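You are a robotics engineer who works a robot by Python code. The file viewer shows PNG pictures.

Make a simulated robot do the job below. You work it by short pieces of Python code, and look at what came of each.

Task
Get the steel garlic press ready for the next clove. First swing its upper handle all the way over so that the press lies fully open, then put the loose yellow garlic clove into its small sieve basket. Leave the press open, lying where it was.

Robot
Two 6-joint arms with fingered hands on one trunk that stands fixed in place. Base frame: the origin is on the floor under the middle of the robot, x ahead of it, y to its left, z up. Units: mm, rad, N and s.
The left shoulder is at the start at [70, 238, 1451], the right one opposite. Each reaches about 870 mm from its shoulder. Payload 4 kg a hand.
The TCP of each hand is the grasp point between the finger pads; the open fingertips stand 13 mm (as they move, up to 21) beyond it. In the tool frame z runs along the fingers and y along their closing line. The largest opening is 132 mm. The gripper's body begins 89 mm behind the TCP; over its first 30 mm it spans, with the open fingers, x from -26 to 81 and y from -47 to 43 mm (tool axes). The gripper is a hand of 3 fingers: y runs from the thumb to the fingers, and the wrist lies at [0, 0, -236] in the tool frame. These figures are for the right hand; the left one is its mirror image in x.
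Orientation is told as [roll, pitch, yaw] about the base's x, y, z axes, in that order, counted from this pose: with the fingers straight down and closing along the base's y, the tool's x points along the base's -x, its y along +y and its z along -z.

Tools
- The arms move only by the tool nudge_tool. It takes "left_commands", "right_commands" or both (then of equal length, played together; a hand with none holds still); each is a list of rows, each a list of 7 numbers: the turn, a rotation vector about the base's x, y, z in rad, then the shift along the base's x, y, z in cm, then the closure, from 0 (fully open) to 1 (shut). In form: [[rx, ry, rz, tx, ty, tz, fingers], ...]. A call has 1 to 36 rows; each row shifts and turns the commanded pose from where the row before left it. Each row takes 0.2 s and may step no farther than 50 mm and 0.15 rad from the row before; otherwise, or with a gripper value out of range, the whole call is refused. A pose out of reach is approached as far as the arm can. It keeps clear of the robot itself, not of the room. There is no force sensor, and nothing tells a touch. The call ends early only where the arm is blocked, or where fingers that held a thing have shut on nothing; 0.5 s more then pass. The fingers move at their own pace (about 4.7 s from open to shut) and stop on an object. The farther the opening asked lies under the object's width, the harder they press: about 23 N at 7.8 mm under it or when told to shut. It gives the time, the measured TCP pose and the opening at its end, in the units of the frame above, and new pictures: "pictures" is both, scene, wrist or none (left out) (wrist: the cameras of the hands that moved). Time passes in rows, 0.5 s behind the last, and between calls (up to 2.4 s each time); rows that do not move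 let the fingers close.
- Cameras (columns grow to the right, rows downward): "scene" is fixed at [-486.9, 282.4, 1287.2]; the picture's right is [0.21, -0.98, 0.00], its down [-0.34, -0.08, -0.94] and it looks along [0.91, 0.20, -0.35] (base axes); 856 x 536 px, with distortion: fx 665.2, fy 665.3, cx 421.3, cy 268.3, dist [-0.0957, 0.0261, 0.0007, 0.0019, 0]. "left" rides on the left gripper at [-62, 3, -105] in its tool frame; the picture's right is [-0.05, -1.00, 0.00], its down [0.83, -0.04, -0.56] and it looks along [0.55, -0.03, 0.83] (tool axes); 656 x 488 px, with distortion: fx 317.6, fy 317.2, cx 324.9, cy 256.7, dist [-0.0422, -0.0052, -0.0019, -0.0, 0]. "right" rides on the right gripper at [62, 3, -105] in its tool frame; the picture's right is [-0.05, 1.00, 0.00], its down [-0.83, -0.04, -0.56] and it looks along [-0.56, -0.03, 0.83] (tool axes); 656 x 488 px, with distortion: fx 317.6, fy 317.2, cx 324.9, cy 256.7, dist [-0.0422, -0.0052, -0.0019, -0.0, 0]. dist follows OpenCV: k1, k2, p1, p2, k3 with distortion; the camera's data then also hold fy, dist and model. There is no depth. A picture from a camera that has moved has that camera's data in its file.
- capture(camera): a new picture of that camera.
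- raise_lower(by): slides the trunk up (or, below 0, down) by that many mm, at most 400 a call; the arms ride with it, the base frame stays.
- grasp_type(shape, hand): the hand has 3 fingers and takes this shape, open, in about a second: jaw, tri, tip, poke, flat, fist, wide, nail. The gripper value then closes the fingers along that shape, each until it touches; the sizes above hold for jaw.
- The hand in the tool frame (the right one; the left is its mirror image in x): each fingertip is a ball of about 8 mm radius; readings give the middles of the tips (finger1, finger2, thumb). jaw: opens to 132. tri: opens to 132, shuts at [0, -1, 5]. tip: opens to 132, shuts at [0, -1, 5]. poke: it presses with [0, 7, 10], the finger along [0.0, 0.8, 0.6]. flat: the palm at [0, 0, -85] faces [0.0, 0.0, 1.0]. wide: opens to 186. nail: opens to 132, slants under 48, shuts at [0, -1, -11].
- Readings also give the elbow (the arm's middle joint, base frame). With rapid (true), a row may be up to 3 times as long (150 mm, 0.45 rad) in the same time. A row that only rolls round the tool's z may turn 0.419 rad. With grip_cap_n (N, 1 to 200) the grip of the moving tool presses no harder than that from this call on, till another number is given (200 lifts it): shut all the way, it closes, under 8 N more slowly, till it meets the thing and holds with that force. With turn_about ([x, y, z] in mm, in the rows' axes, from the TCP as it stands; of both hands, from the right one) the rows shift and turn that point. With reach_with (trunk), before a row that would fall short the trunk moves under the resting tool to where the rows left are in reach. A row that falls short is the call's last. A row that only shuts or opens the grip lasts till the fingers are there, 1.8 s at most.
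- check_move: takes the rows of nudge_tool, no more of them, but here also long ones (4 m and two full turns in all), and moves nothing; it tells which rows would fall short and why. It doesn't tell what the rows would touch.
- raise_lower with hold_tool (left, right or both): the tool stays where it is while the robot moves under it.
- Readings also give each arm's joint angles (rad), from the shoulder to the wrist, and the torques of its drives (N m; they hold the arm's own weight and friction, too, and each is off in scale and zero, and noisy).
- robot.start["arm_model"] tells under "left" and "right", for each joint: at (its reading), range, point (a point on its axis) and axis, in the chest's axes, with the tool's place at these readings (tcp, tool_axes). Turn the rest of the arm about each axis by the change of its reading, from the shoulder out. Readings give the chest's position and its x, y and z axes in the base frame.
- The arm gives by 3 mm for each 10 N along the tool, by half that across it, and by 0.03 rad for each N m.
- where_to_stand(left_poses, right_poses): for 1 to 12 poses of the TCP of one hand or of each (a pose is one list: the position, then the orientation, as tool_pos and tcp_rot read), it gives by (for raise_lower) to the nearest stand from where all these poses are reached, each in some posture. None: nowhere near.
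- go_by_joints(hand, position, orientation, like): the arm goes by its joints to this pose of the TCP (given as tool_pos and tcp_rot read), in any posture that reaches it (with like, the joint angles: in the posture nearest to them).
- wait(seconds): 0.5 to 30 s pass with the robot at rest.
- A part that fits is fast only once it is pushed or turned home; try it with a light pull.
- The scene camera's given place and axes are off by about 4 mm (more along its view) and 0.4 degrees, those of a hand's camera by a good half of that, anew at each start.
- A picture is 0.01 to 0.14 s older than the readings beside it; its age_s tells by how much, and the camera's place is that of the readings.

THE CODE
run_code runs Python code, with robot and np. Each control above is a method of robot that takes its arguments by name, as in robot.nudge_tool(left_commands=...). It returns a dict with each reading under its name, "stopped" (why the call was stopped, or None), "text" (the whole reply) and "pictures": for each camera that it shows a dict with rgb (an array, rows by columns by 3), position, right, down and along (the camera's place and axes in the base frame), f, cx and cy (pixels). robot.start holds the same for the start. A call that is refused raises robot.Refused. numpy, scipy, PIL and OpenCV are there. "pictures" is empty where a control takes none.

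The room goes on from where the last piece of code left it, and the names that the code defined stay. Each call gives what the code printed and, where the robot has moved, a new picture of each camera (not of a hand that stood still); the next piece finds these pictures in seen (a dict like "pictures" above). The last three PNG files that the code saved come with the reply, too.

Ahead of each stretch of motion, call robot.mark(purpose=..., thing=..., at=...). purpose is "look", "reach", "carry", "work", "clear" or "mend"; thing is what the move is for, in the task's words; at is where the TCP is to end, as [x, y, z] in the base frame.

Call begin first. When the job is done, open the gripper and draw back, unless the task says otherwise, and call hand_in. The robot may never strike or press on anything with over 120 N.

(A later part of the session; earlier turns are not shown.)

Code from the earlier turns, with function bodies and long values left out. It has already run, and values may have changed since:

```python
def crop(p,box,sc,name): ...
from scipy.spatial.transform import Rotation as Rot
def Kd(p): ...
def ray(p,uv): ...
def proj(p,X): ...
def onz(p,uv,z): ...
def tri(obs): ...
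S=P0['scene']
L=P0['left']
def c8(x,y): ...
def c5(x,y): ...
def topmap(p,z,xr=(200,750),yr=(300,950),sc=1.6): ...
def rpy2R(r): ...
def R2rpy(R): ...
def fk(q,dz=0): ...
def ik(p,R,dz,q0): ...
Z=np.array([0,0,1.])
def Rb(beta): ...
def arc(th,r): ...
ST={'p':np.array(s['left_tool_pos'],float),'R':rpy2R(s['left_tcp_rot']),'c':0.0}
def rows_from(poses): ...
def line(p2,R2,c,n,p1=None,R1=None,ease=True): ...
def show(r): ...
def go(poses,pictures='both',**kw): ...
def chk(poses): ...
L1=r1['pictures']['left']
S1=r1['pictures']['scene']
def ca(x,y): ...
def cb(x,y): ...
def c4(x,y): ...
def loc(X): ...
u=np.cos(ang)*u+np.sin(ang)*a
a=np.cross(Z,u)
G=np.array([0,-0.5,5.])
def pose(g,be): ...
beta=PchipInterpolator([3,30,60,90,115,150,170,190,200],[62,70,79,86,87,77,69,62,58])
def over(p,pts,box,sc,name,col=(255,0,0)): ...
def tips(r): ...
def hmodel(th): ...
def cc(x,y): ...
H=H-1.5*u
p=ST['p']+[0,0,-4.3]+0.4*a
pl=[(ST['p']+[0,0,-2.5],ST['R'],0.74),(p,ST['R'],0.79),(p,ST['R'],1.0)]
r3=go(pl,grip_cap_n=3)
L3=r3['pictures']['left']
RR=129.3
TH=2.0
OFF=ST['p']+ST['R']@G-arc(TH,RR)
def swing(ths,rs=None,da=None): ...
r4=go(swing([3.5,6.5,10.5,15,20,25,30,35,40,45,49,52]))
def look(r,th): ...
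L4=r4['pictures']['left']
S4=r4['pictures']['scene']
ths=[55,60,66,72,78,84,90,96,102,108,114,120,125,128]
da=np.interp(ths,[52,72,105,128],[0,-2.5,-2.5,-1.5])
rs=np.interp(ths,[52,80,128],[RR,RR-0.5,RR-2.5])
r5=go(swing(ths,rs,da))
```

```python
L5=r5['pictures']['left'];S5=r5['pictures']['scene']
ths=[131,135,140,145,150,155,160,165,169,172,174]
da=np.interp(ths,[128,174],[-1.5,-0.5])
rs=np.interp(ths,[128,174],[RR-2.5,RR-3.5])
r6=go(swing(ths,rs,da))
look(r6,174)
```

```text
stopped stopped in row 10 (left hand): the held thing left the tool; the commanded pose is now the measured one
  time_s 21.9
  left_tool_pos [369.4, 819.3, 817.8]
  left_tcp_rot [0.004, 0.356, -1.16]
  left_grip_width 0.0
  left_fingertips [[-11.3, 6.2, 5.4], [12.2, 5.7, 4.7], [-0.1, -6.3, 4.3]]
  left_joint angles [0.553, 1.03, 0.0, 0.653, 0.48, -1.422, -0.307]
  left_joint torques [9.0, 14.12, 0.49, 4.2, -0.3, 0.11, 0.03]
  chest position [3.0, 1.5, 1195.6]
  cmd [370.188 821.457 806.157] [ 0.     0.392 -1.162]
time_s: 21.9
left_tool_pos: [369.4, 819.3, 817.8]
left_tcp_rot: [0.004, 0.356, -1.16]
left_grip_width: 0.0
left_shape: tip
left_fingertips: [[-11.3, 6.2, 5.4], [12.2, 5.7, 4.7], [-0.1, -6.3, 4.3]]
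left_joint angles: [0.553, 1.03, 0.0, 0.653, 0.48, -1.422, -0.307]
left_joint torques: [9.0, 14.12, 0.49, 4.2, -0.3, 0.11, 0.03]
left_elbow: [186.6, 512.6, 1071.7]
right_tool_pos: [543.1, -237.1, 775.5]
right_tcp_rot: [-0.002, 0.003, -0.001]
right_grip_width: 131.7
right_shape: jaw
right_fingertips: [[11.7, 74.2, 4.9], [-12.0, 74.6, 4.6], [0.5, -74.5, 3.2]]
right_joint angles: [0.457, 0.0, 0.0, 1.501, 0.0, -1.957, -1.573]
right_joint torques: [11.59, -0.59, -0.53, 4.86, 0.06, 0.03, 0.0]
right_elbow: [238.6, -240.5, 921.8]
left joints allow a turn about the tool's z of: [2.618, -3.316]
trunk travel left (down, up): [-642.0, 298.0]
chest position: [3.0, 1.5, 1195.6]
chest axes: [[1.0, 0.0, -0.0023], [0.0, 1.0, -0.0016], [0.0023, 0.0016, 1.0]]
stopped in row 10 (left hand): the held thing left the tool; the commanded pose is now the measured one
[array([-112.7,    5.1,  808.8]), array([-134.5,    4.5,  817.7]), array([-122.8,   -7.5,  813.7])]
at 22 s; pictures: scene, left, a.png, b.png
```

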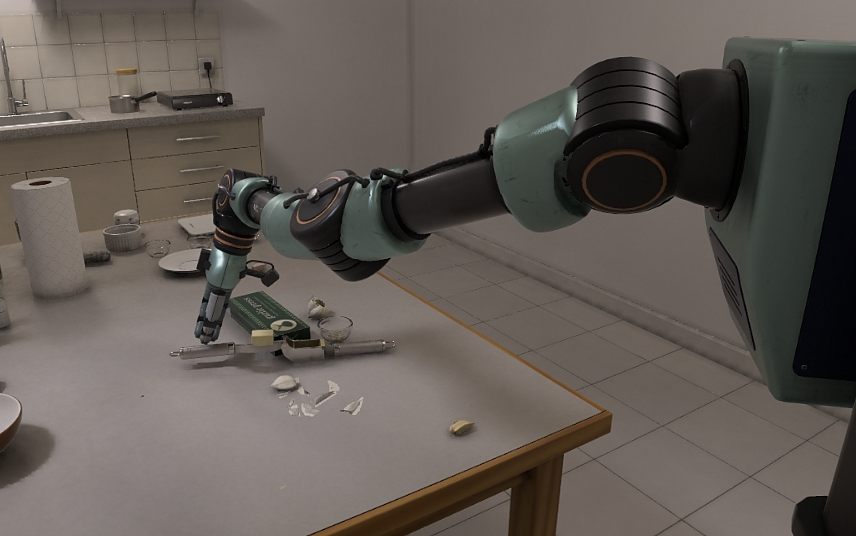

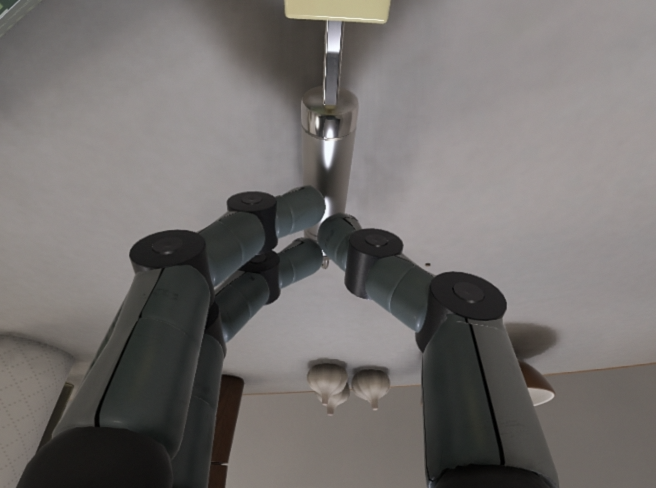

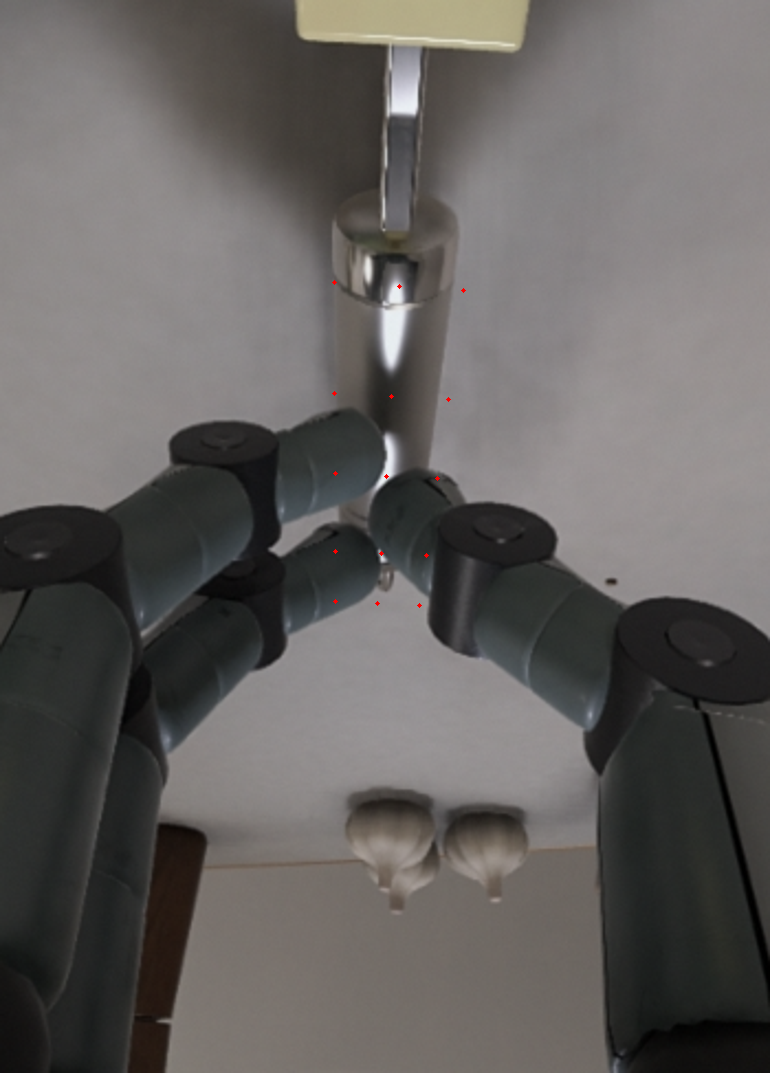

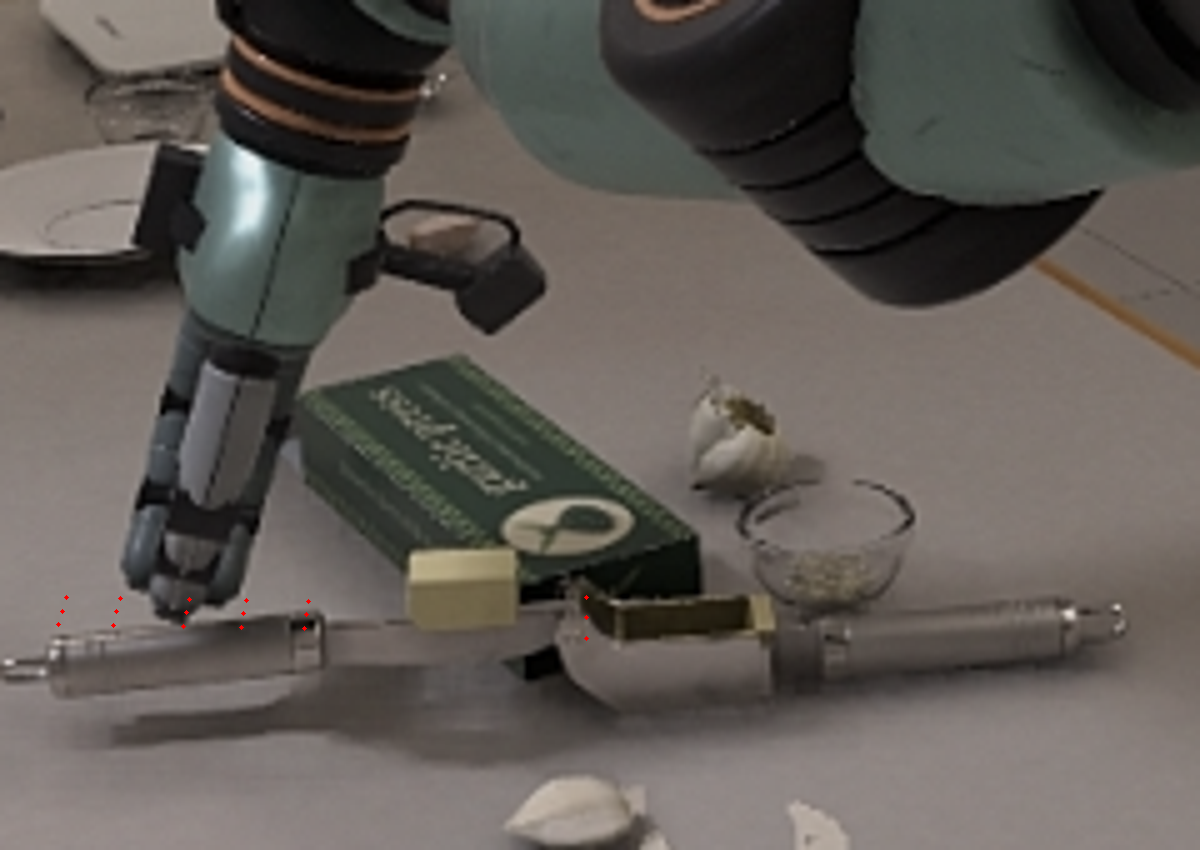

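```python
ST['p']=np.array(r6['left_tool_pos'],float);ST['R']=rpy2R(r6['left_tcp_rot'])
S6=robot.capture(camera='scene')['pictures']['scene'];L6=robot.capture(camera='left')['pictures']['left']
def ona(p,uv,k):
    o,v=ray(p,uv);return o+v*((H+k*a-o)@a)/(v@a)
def cd(x,y): return (170+x/5-0.5,220+y/5-0.5)
def ce(x,y): return (150+x/2.2-0.5,y/2.2-0.5)
print('closed end',loc(ona(S,c8(950,157),0)),'neck',loc(ona(S,c8(583,205),0)),'hinge',loc(ona(S,(278+215/22-.5,322+505/22-.5),-15.5)))
print('open end',loc(ona(S6,cd(50,667),0)),'neck',loc(ona(S6,cd(293,645),0)),'hinge',loc(ona(S6,cd(573,634),-15.5)))
print('plunger near face',[loc(ona(S6,cd(*q),-11.5)) for q in [(410,583),(516,582),(516,625),(412,629)]])
print('box corner',loc(ona(S,c5(328,337),12.7)))
print('plunger by hand cam',[loc(onz(L6,ce(*q),811)) for q in [(299,39),(520,52)]])
print('neck by hand cam',[loc(onz(L6,ce(*q),787)) for q in [(334,280),(453,283)]])
over(S6,hmodel(182.2),(160,300,410,385),5,'a.png')
crop(S6,(240,315,335,370),12,'b.png')
crop(L4,(290,105,360,225),8,'c.png')
```

```text
closed end [169.1  -0.  800.2] neck [ 92.   -0.  796.1] hinge [  1.1 -15.5 795.1]
open end [-172.7   -0.   787.9] neck [-95.   -0.  788.8] hinge [ -4.2 -15.5 792.2]
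plunger near face [array([-54.6, -11.5, 813.2]), array([-21.1, -11.5, 810.6]), array([-22.4, -11.5, 795.2]), array([-55.5, -11.5, 796.8])]
box corner [-18.6  12.7 796.7]
plunger by hand cam [array([-54.4,  12.5, 811. ]), array([-54.2, -10.4, 811. ])]
neck by hand cam [array([-96.8,  10.8, 787. ]), array([-96.1,  -9.5, 787. ])]
at 22 s; pictures: a.png, b.png, c.png
```

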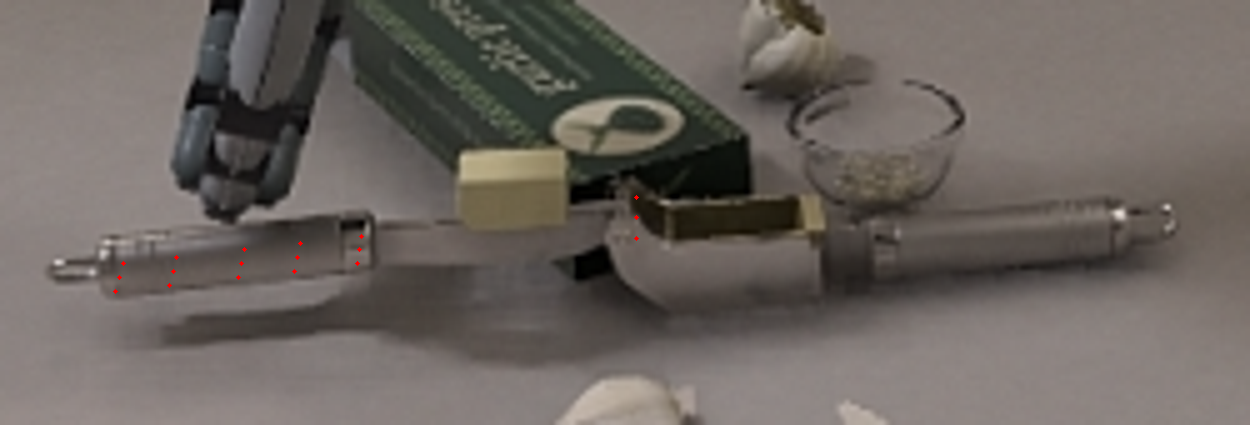

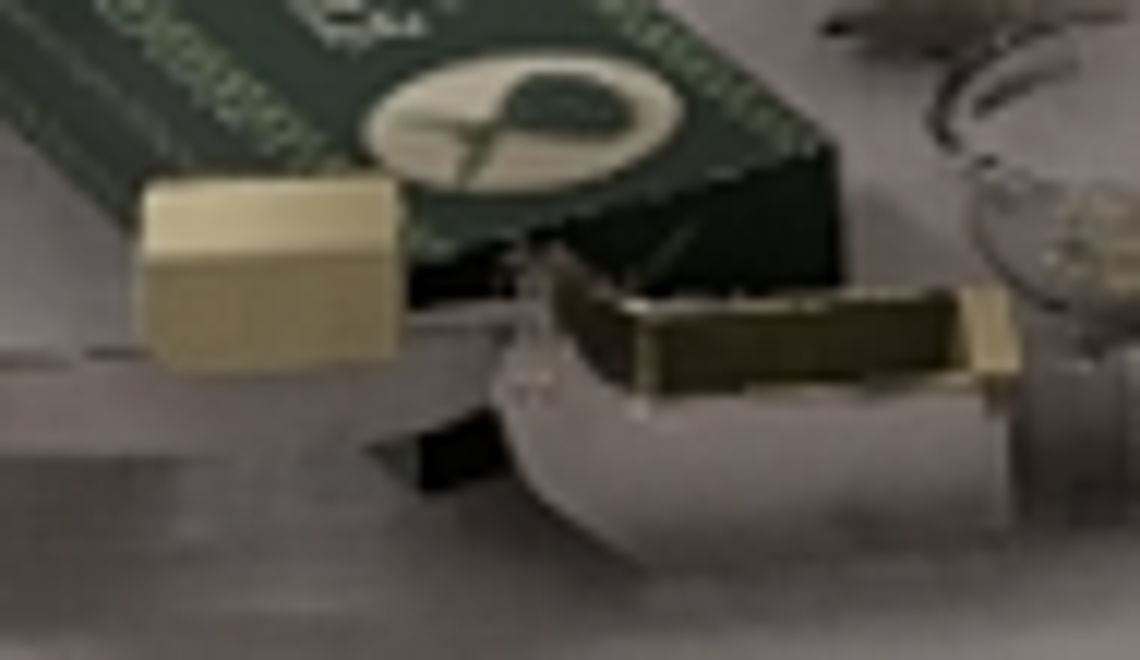

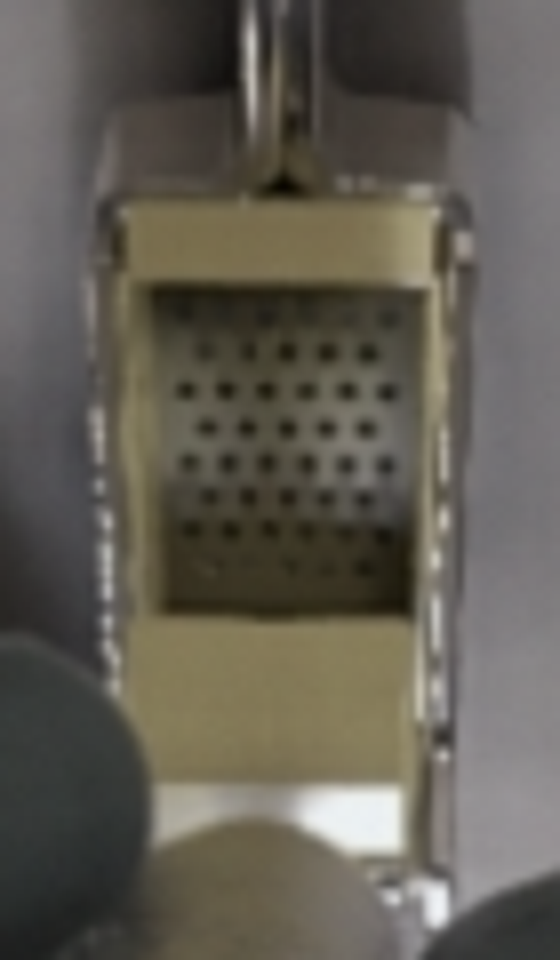

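```python
def cf(x,y): return (290+x/8-0.5,105+y/8-0.5)
print('L4 lower handle',[loc(onz(L4,ce(*q),771)) for q in [(345,3),(427,3),(351,188),(421,190)]])
print('L4 rim',[loc(onz(L4,cf(*q),785)) for q in [(128,203),(437,205),(130,287),(432,290)]])
for n,p,q in (('S0',S,c8(955,282)),('S4',S4,cd(1098,613)),('S5',S5,cd(1073,626)),('S6',S6,cd(1078,624))): print(n,loc(ona(p,q,0)))
ims=[robot.capture(camera='scene')['pictures']['scene']['rgb'].astype(float) for i in range(6)]
S6m=dict(S6);S6m['rgb']=np.mean(ims,0)
S0m=dict(S);S0m['rgb']=(S['rgb'].astype(float)+S1['rgb'])/2
def enh(p): q=dict(p);q['rgb']=np.clip((p['rgb']-60.)*2.6,0,255);return q
def cyl(Hc,th,k0=0,off=0):
    t=np.radians(th);d=np.cos(t)*u+np.sin(t)*Z;n=-np.sin(t)*u+np.cos(t)*Z;out=[]
    for x in (91,110,130,150,168):
        c=Hc+x*d+k0*a+off*n;v=c-S['position'];w=np.cross(v,d);w/=np.linalg.norm(w);out+=[c+9.85*w,c-9.85*w]
    return out
over(enh(S0m),cyl(H+1*u+[0,0,2.5],2.7),(320,312,410,360),12,'a.png')
over(enh(S6m),cyl(H-4.2*u+[0,0,2.5],182.7,0.5),(160,330,250,378),12,'b.png')
```

```text
L4 lower handle [array([136.4,  13.2, 771. ]), array([137.3,  -6.7, 771. ]), array([ 93.3,  11.2, 771. ]), array([ 93.8,  -8.8, 771. ])]
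L4 rim [array([ 70.4,  12.5, 785. ]), array([ 71.6, -12.4, 785. ]), array([ 63.2,  12.3, 785. ]), array([ 64.3, -12.6, 785. ])]
S0 [169.7  -0.  770.8]
S4 [170.1  -0.  775.8]
S5 [161.5   0.  771.7]
S6 [163.2  -0.  772.3]
at 22 s; pictures: a.png, b.png
```

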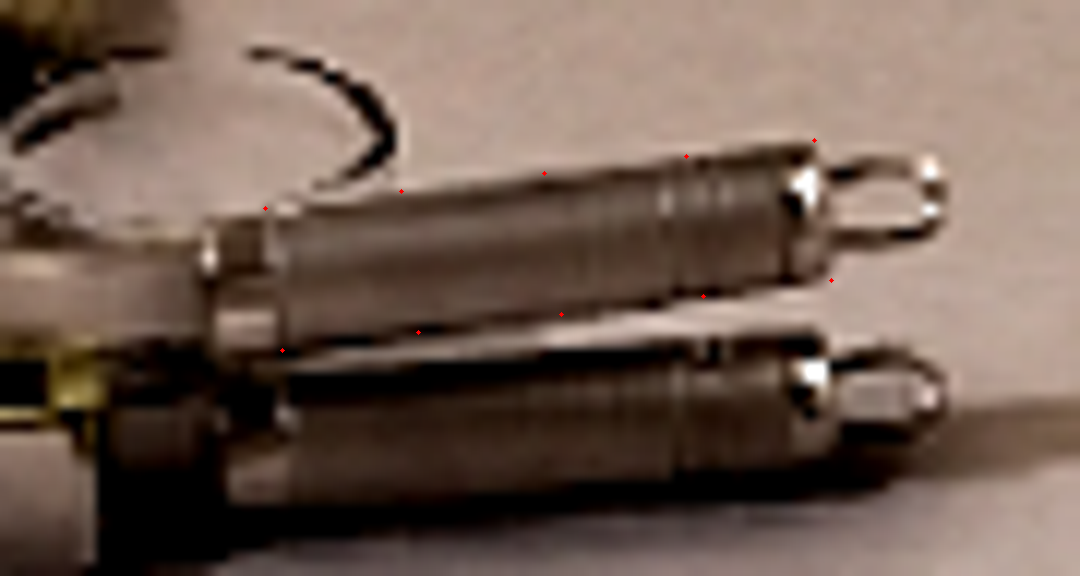

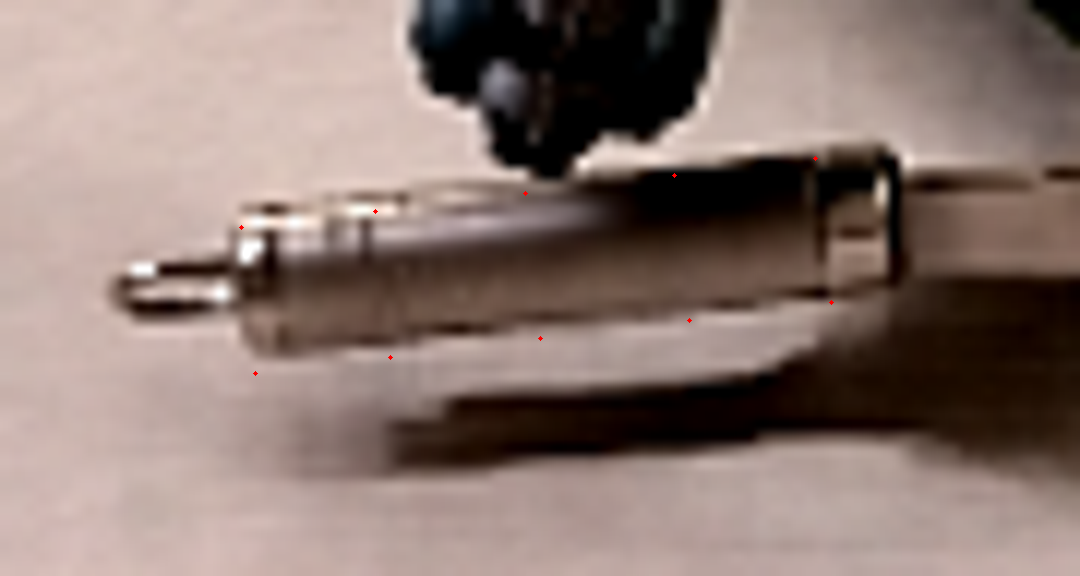

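```python
p=ST['p']+[0,0,-9.5]
robot.mark(purpose='work',thing='upper handle of the garlic press',at=[float(x) for x in p])
r7=go(line(p,ST['R'],1.0,3))
print([loc(t) for t in tips(r7)])
S7=r7['pictures']['scene']
over(S7,hmodel(182.2),(160,300,410,385),5,'a.png')
over(S6,hmodel(182.2),(160,300,410,385),5,'b.png')
```

```text
stopped None
  time_s 22.8
  left_tool_pos [369.5, 820.5, 809.1]
  left_tcp_rot [0.004, 0.354, -1.16]
  left_grip_width 0.0
  left_fingertips [[-12.1, 4.5, 5.6], [12.1, 3.7, 4.8], [-0.2, -5.6, 4.1]]
  left_joint angles [0.581, 1.011, 0.0, 0.606, 0.454, -1.391, -0.323]
  left_joint torques [8.51, 14.31, 0.37, 4.7, -0.32, 0.13, 0.09]
  chest position [3.2, 1.3, 1195.6]
  cmd [369.4 819.3 808.3] [ 0.004  0.356 -1.16 ]
[array([-113.1,    3.9,  799.7]), array([-135.5,    3.1,  808.8]), array([-123.7,   -6.2,  805.2])]
at 23 s; pictures: scene, left, a.png, b.png
```

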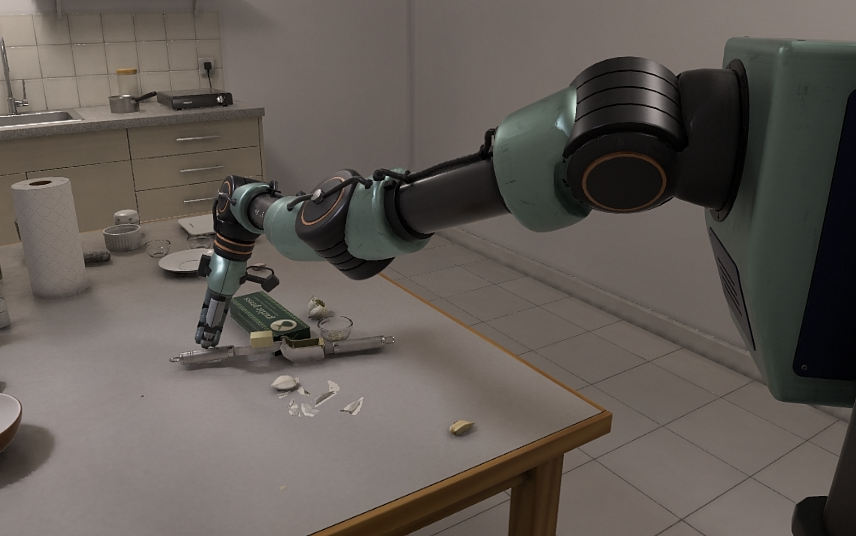

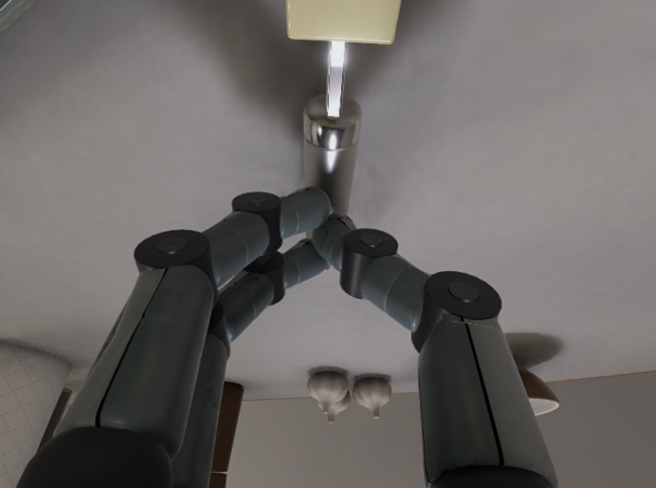

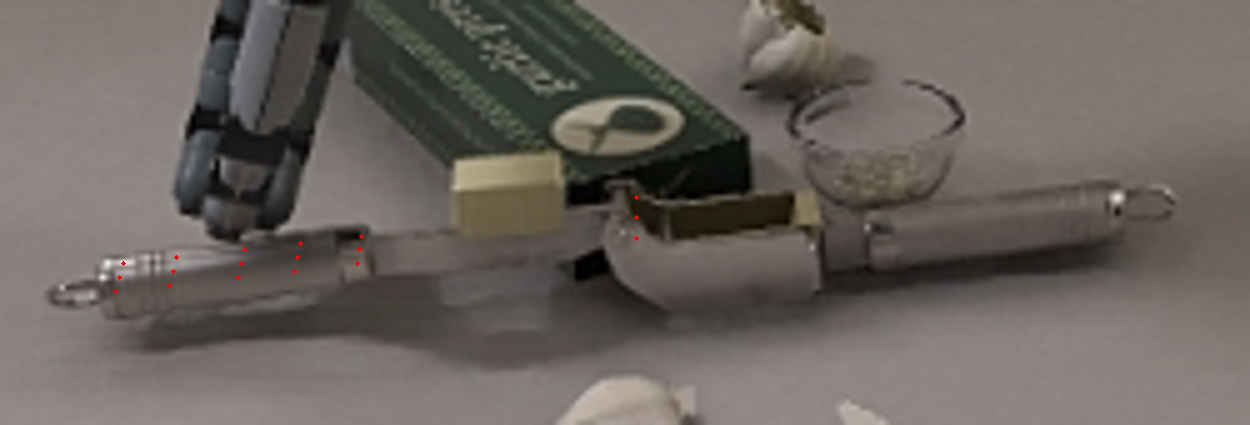

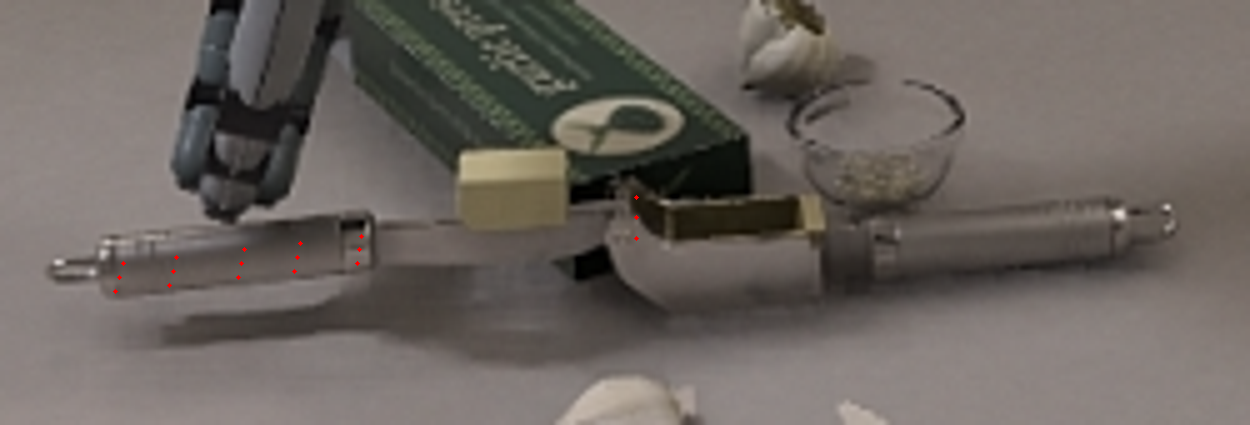

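```python
def cs(x,y): return (430+x/12-0.5,400+y/12-0.5)
def cl(x,y): return (350+x/12-0.5,150+y/12-0.5)
for n,o in {'tip':[(S,cs(540,275)),(L,cl(575,255))],'butt ridge':[(S,cs(298,375)),(L,cl(305,512))],'ridge mid':[(S,cs(435,277)),(L,cl(465,372))]}.items(): print(n,*tri(o))
print([onz(L,cl(*q),768).round(1) for q in [(213,380),(250,280),(330,228),(450,232),(240,465)]])
for dz in (-80,-110,-140,-170):
    for p,yaw in [((276,396,773),-0.75),((276,396,850),-0.75),((432,668,880),-1.16),((432,668,797),-1.16)]:
        q,e=ik(np.array(p),rpy2R([0,0,yaw]),dz,np.array([0.2,0.7,0,1.5,0.8,-1.7,0.5]));print(dz,p,q,round(e,1))
```

```text
tip [287.776 378.766 769.575] [array([-0.5,  0.1]), array([ 0.7, -0.1])]
butt ridge [260.977 401.646 770.679] [array([-0.1,  0. ]), array([0.1, 0. ])]
ridge mid [277.479 388.983 774.664] [array([-0.2,  0.1]), array([ 0.3, -0. ])]
[array([272.9, 412.1, 768. ]), array([283. , 409.8, 768. ]), array([288.4, 402.8, 768. ]), array([288.7, 391.4, 768. ]), array([264.4, 408.3, 768. ])]
-80 (276, 396, 773) [-0.458  0.598  0.     1.79   0.552 -1.297  0.948] 0.0
-80 (276, 396, 850) [-0.559  0.879  0.     2.037  0.735 -1.338  1.184] 0.0
-80 (432, 668, 880) [ 0.455  0.838  0.     0.714  0.744 -1.403 -0.196] 0.0
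-80 (432, 668, 797) [ 0.693  0.717  0.     0.188  0.601 -1.078 -0.397] 13.8
-110 (276, 396, 773) [-0.497  0.688  0.     1.892  0.612 -1.331  1.029] 0.0
-110 (276, 396, 850) [-0.614  1.06   0.     2.12   0.838 -1.284  1.315] 0.0
-110 (432, 668, 880) [ 0.404  0.891  0.     0.84   0.801 -1.477 -0.137] 0.0
-110 (432, 668, 797) [ 0.741  0.74   0.     0.188  0.576 -1.147 -0.402] 1.4
-140 (276, 396, 773) [-0.535  0.8    0.     1.987  0.686 -1.344  1.123] 0.0
-140 (276, 396, 850) [-0.746  1.417  0.     2.196  0.978 -1.065  1.543] 0.0
-140 (432, 668, 880) [ 0.374  0.942  0.     0.935  0.853 -1.54  -0.09 ] 0.0
-140 (432, 668, 797) [ 0.519  0.798  0.     0.578  0.694 -1.331 -0.254] 0.0
-170 (276, 396, 773) [-0.58   0.949  0.     2.074  0.777 -1.323  1.237] 0.0
-170 (276, 396, 850) [-0.745  1.571  0.     2.241  1.054 -1.036  1.642] 13.7
-170 (432, 668, 880) [ 0.36   0.993  0.     1.01   0.901 -1.597 -0.051] 0.0
-170 (432, 668, 797) [ 0.44   0.851  0.     0.747  0.758 -1.422 -0.181] 0.0
at 23 s; pictures: none, as the robot has not moved
```

```python
def bez(ctrl,R2,c,n,R1=None,ease=0.6):
    R1=ST['R'] if R1 is None else R1
    rv=Rot.from_matrix(R2@R1.T).as_rotvec();out=[]
    for i in range(1,n+1):
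        t=i/n;t=(1-ease)*t+ease*(3*t*t-2*t**3)
        P=[np.array(x,float) for x in ctrl]
        while len(P)>1:P=[P[j]*(1-t)+P[j+1]*t for j in range(len(P)-1)]
        out.append((P[0],Rot.from_rotvec(rv*t).as_matrix()@R1,c))
    return out
Rc=rpy2R([0,0,-0.73])
for dz in (-125,-135):
    print(dz)
    q=np.array(r7['left_joint angles'])
    for p,R,c in bez([(369,820,809+254+dz),(420,540,900),(276,397,822)],Rc,0.6,14):
        q,e=ik(p,R,dz,q);print(p.round(),q,round(e,1))
    print(ik(np.array([432,668,795]),Rb(90),dz,np.array([0.4,0.8,0,0.8,0.8,-1.4,0])))
```

```text
-125
[373. 799. 935.] [ 0.479  1.016  0.     0.735  0.523 -1.444 -0.229] 0.0
[377. 771. 931.] [ 0.347  1.036  0.     0.904  0.621 -1.498 -0.095] 0.0
[380. 736. 925.] [ 0.228  1.055  0.     1.066  0.711 -1.537  0.054] 0.0
[382. 697. 918.] [ 0.122  1.07   0.     1.218  0.788 -1.56   0.212] 0.0
[382. 656. 910.] [ 0.028  1.082  0.     1.36   0.852 -1.569  0.371] 0.0
[378. 615. 900.] [-0.057  1.088  0.     1.49   0.899 -1.564  0.525] 0.0
[371. 574. 890.] [-0.137  1.089  0.     1.61   0.931 -1.546  0.673] 0.0
[361. 536. 879.] [-0.214  1.085  0.     1.718  0.946 -1.517  0.809] 0.0
[348. 502. 868.] [-0.29   1.076  0.     1.813  0.944 -1.481  0.932] 0.0
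[333. 471. 856.] [-0.365  1.063  0.     1.896  0.927 -1.44   1.039] 0.0
[316. 445. 845.] [-0.435  1.044  0.     1.965  0.897 -1.4    1.127] 0.0
[300. 424. 836.] [-0.499  1.022  0.     2.019  0.861 -1.363  1.196] 0.0
[286. 408. 828.] [-0.551  0.998  0.     2.058  0.824 -1.333  1.245] 0.0
[276. 397. 822.] [-0.589  0.978  0.     2.083  0.794 -1.311  1.275] 0.0
(array([ 0.601,  0.766,  0.   ,  0.423,  0.645, -1.256, -0.318]), np.float64(4.3345441085443256e-12))
-135
[373. 799. 926.] [ 0.478  1.018  0.     0.737  0.525 -1.445 -0.228] 0.0
[377. 771. 923.] [ 0.346  1.039  0.     0.908  0.624 -1.501 -0.094] 0.0
[380. 736. 918.] [ 0.226  1.061  0.     1.072  0.717 -1.542  0.057] 0.0
[382. 697. 912.] [ 0.119  1.08   0.     1.226  0.798 -1.566  0.216] 0.0
[382. 656. 905.] [ 0.024  1.096  0.     1.37   0.867 -1.574  0.377] 0.0
[378. 615. 897.] [-0.063  1.108  0.     1.503  0.92  -1.566  0.536] 0.0
[371. 574. 888.] [-0.145  1.116  0.     1.624  0.958 -1.545  0.687] 0.0
[361. 536. 877.] [-0.225  1.12   0.     1.735  0.978 -1.511  0.828] 0.0
[348. 502. 867.] [-0.304  1.12   0.     1.833  0.981 -1.47   0.956] 0.0
[333. 471. 856.] [-0.381  1.114  0.     1.918  0.967 -1.424  1.068] 0.0
[316. 445. 845.] [-0.453  1.102  0.     1.988  0.938 -1.379  1.162] 0.0
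[300. 424. 836.] [-0.518  1.084  0.     2.044  0.901 -1.34   1.236] 0.0
[286. 408. 828.] [-0.572  1.064  0.     2.084  0.862 -1.309  1.289] 0.0
[276. 397. 822.] [-0.61   1.045  0.     2.11   0.83  -1.287  1.322] 0.0
(array([ 0.546,  0.785,  0.   ,  0.524,  0.676, -1.304, -0.278]), np.float64(6.983859502179792e-13))
at 23 s; pictures: none, as the robot has not moved
```

```python
robot.mark(purpose='clear',thing='upper handle of the garlic press',at=[369.0,820.0,929.0])
r8=robot.raise_lower(by=120)
ST['p']=np.array(r8['left_tool_pos'],float);ST['R']=rpy2R(r8['left_tcp_rot']);show(r8)
pl=bez([ST['p'],(420,540,900),(276,397,822)],Rc,0.6,16)
t=robot.check_move(left_commands=rows_from(pl))['text'];print(t, max(np.linalg.norm(x[3:6]) for x in rows_from(pl)))
if t.startswith('every row'):
    robot.mark(purpose='reach',thing='yellow garlic clove',at=[276.0,397.0,774.0])
    r9=go(pl)
    L9=r9['pictures']['left'];S9=r9['pictures']['scene']
    crop(L9,(260,120,400,260),7,'a.png')
    over(S9,hmodel(182.2),(160,300,410,385),5,'b.png')
```

```text
stopped None
  time_s 25.0
  left_tool_pos [370.1, 820.0, 927.6]
  left_tcp_rot [0.004, 0.354, -1.16]
  left_grip_width 0.0
  left_fingertips [[-12.1, 4.5, 5.6], [12.1, 3.7, 4.8], [-0.2, -5.6, 4.1]]
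  left_joint angles [0.576, 1.011, 0.0, 0.607, 0.457, -1.389, -0.321]
  left_joint torques [8.29, 14.83, 0.46, 4.67, -0.17, -0.04, 0.1]
  chest position [4.0, 2.0, 1317.3]
  cmd [370.1 820.  927.6] [ 0.004  0.354 -1.16 ]
every row is in reach
left fingertips at the last pose, as now bent (base frame): [[287.0, 393.0, 819.0], [269.0, 408.0, 819.0], [272.0, 394.0, 820.0]] 3.705812717123208
stopped None
  time_s 29.1
  left_tool_pos [272.9, 396.5, 825.2]
  left_tcp_rot [-0.001, 0.004, -0.731]
  left_grip_width 52.0
  left_fingertips [[-12.4, 33.7, 4.6], [12.0, 34.4, 5.6], [0.7, -35.8, 4.2]]
  left_joint angles [-0.632, 1.066, 0.0, 2.124, 0.833, -1.271, 1.344]
  left_joint torques [2.63, 8.05, 0.51, 3.59, 0.06, 0.07, 0.03]
  chest position [3.0, 1.6, 1316.2]
  cmd [276. 397. 822.] [ 0.    0.   -0.73]
at 29 s; pictures: scene, right, left, a.png, b.png
```

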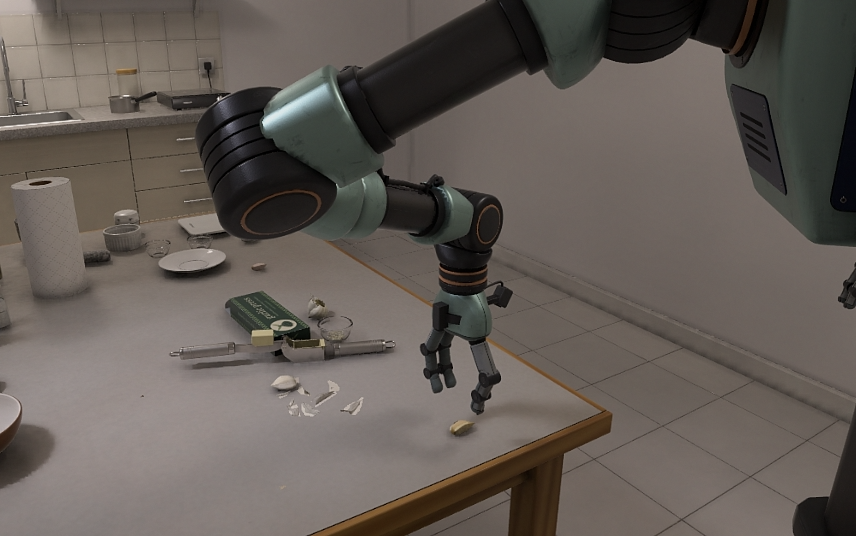

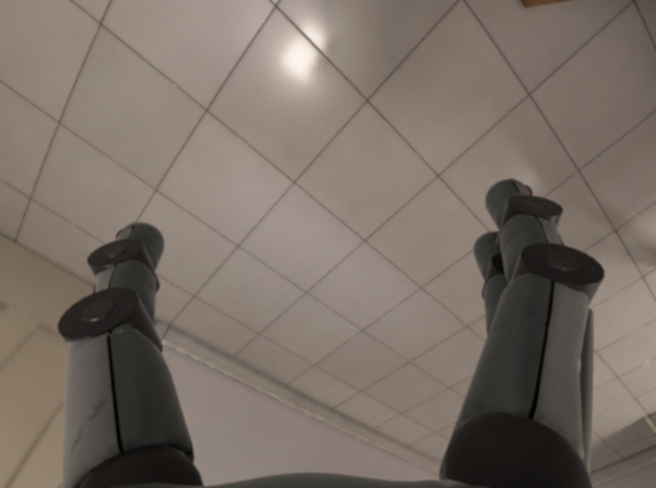

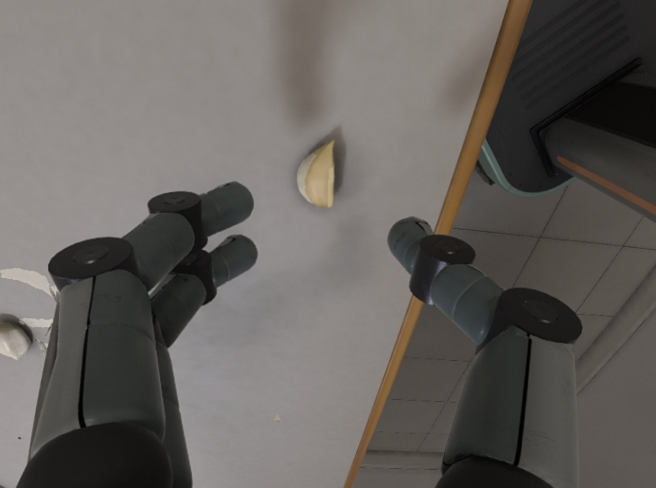

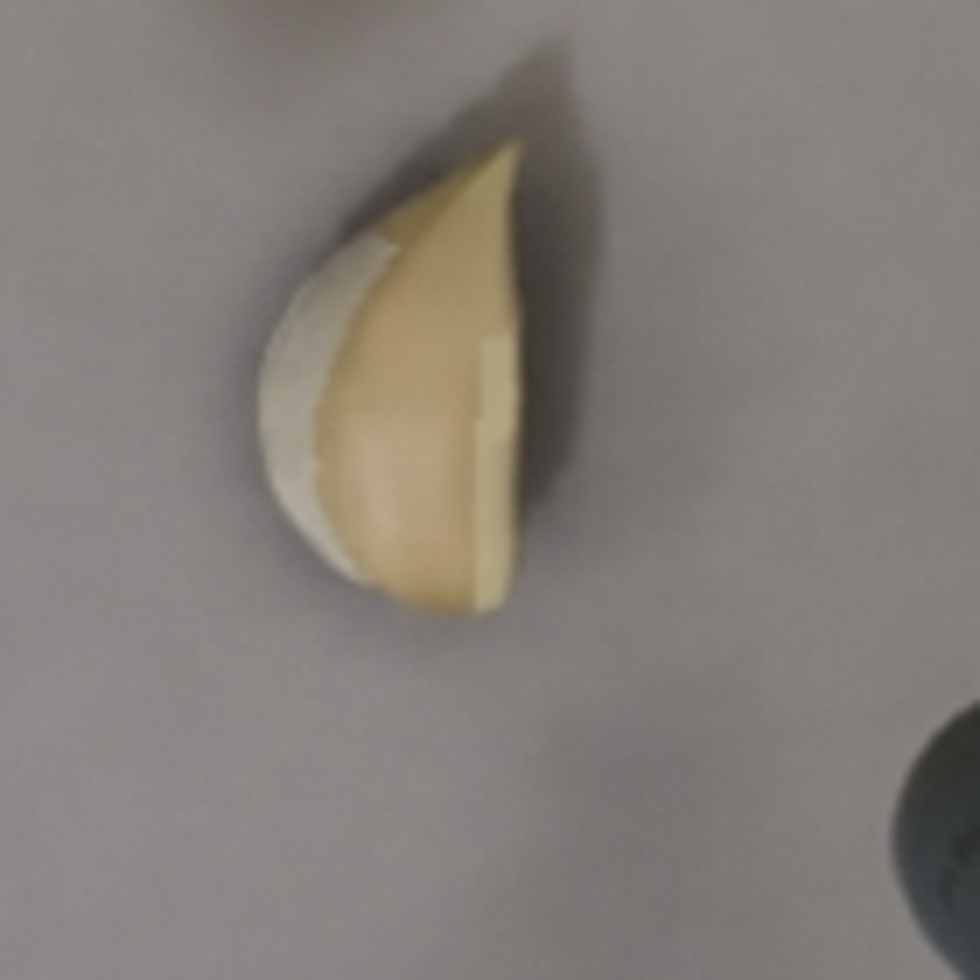

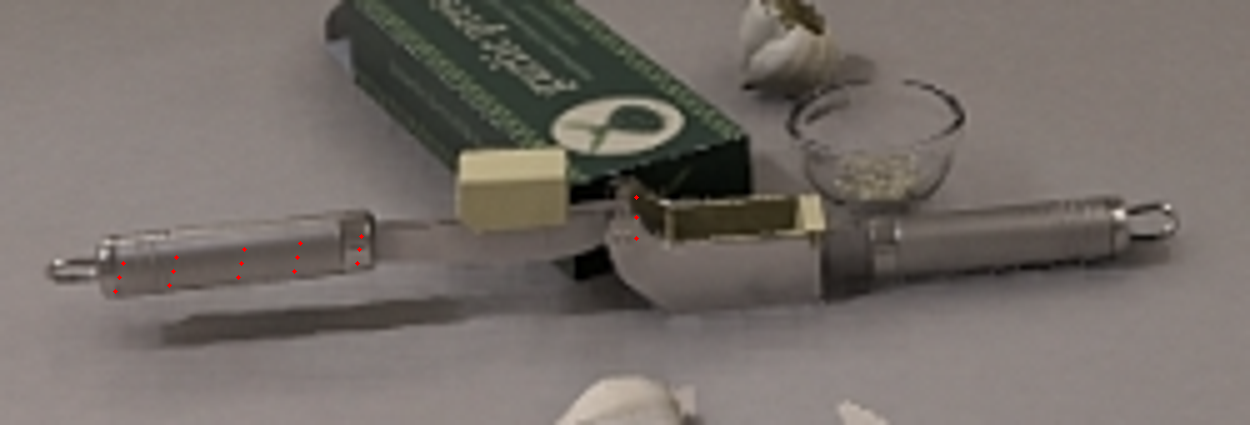

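```python
def cg(x,y): return (260+x/7-0.5,120+y/7-0.5)
T9=np.array(r9['left_tool_pos']);R9=rpy2R(r9['left_tcp_rot'])
def tl(X,T=None,R=None):
    return ((np.array(X)-(T9 if T is None else T))@(R9 if R is None else R)).round(1)
for n,o in {'tip3':[(S,cs(540,275)),(L,cl(575,255)),(L9,cg(517,140))],'tip2':[(L,cl(575,255)),(L9,cg(517,140))],
 'butt':[(S,cs(298,375)),(L,cl(305,512)),(L9,cg(492,608))],'ridge mid':[(S,cs(435,277)),(L,cl(468,362)),(L9,cg(500,338))],
 'crumb':[(L,(232,280)),(L9,(278,417.5)),(L1,(626,319))]}.items():
    X,e=tri(o);print(n,X,tl(X),e)
for q,z in [((258,410),765),((275,330),765),((285,505),765),((380,228),766),((360,582),766),((316,430),769),((521,400),773),((517,570),771),((440,615),768)]:
    X=onz(L9,cg(*q),z);print(q,X,tl(X))
print(tips(r9))
over(S9,list(tips(r9)),(410,360,510,450),10,'a.png')
```

```text
tip3 [288.338 379.138 769.479] [-23.3  -2.6  55.6] [array([-0.7, -0.1]), array([ 0.4, -0.6]), array([1.9, 0.2])]
tip2 [288.709 379.763 771.052] [-23.2  -1.9  54.1] [array([ 0.2, -0.5]), array([0.4, 1.2])]
butt [261.806 402.096 770.463] [11.8 -3.2 54.8] [array([-0.3, -0.2]), array([-0.2, -0.8]), array([2.1, 0.5])]
ridge mid [278.992 388.829 773.726] [-9.9 -1.6 51.4] [array([0.1, 0. ]), array([ 0.2, -0.7]), array([0.7, 1.7])]
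crumb [112.178 587.461 760.4  ] [246.9  34.9  65.8] [array([0.2, 0. ]), array([0.1, 1. ]), array([-0.7, -0.6])]
(258, 410) [284.726 407.966 765.   ] [-1.4 16.5 60.2]
(275, 330) [288.546 402.868 765.   ] [-7.6 15.2 60.2]
(285, 505) [277.678 411.437 765.   ] [ 6.2 14.4 60.2]
(380, 228) [289.599 391.744 766.   ] [-15.8   7.7  59.1]
(360, 582) [269.379 410.777 766.   ] [11.9  8.3 59.2]
(316, 430) [281.747 404.431 769.   ] [-1.5 11.9 56.2]
(521, 400) [275.168 390.327 773.   ] [-6.  -3.  52.2]
(517, 570) [264.219 399.224 771.   ] [ 8.1 -3.7 54.2]
(440, 615) [263.925 407.062 768.   ] [13.5  1.9 57.3]
[[304.614 413.32  820.517]
 [286.911 430.133 819.614]
 [248.463 370.322 821.039]]
at 29 s; pictures: a.png
```

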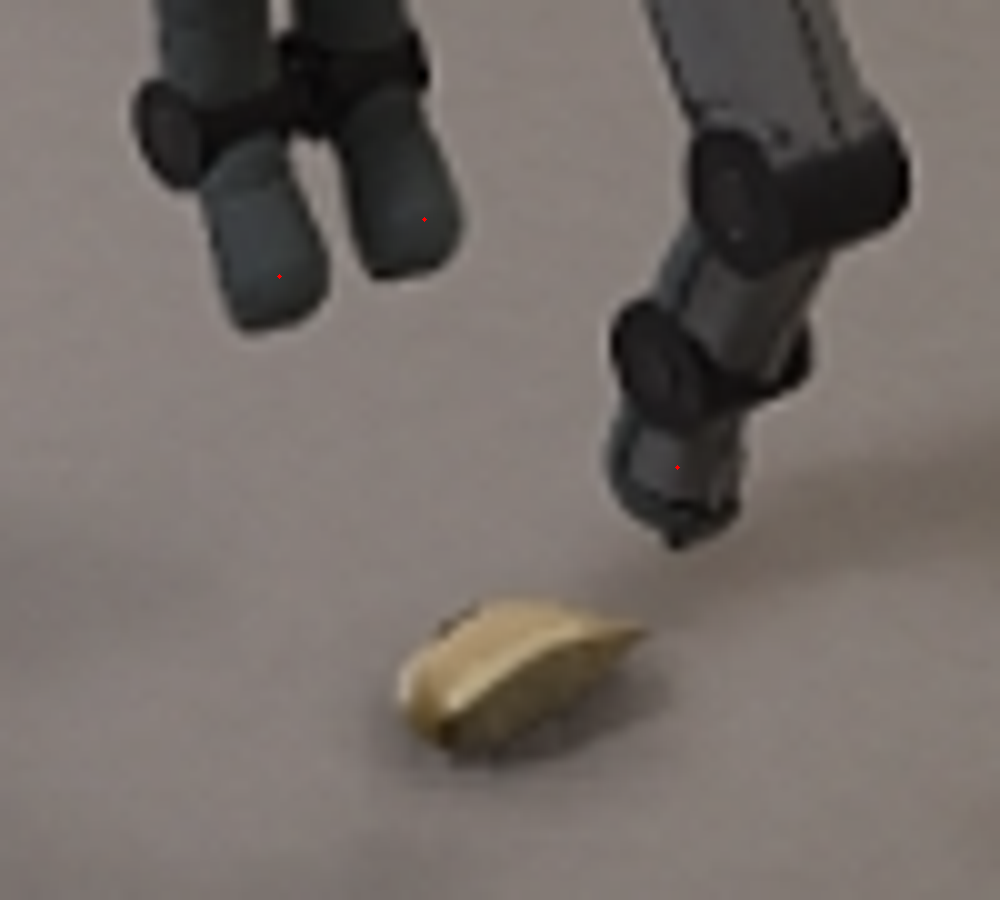

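```python
tgt=T9+R9@np.array([-2,3.3,0]);tgt[2]=774.5
p=ST['p']+(tgt-T9)
r10=go(line(p,Rc,0.73,6))
L10=r10['pictures']['left'];S10=r10['pictures']['scene']
print(tgt,tips(r10))
over(L10,list(tips(r10)),(230,150,420,290),6,'a.png')
over(S10,list(tips(r10)),(410,370,510,460),10,'b.png')
```

```text
stopped None
  time_s 30.6
  left_tool_pos [279.5, 397.4, 773.0]
  left_tcp_rot [-0.001, 0.003, -0.731]
  left_grip_width 36.5
  left_fingertips [[-11.8, 25.9, 5.1], [12.3, 25.6, 4.7], [0.1, -27.0, 4.0]]
  left_joint angles [-0.524, 0.78, 0.0, 1.97, 0.672, -1.349, 1.124]
  left_joint torques [1.03, 7.3, 0.47, 4.24, -0.06, 0.05, 0.08]
  chest position [2.9, 1.4, 1316.2]
  cmd [279.692 398.122 771.3  ] [ 0.    0.   -0.73]
[276.592 397.622 774.5  ] [[305.561 408.811 767.839]
 [287.42  424.677 768.311]
 [261.388 377.37  769.027]]
at 31 s; pictures: scene, left, a.png, b.png
```

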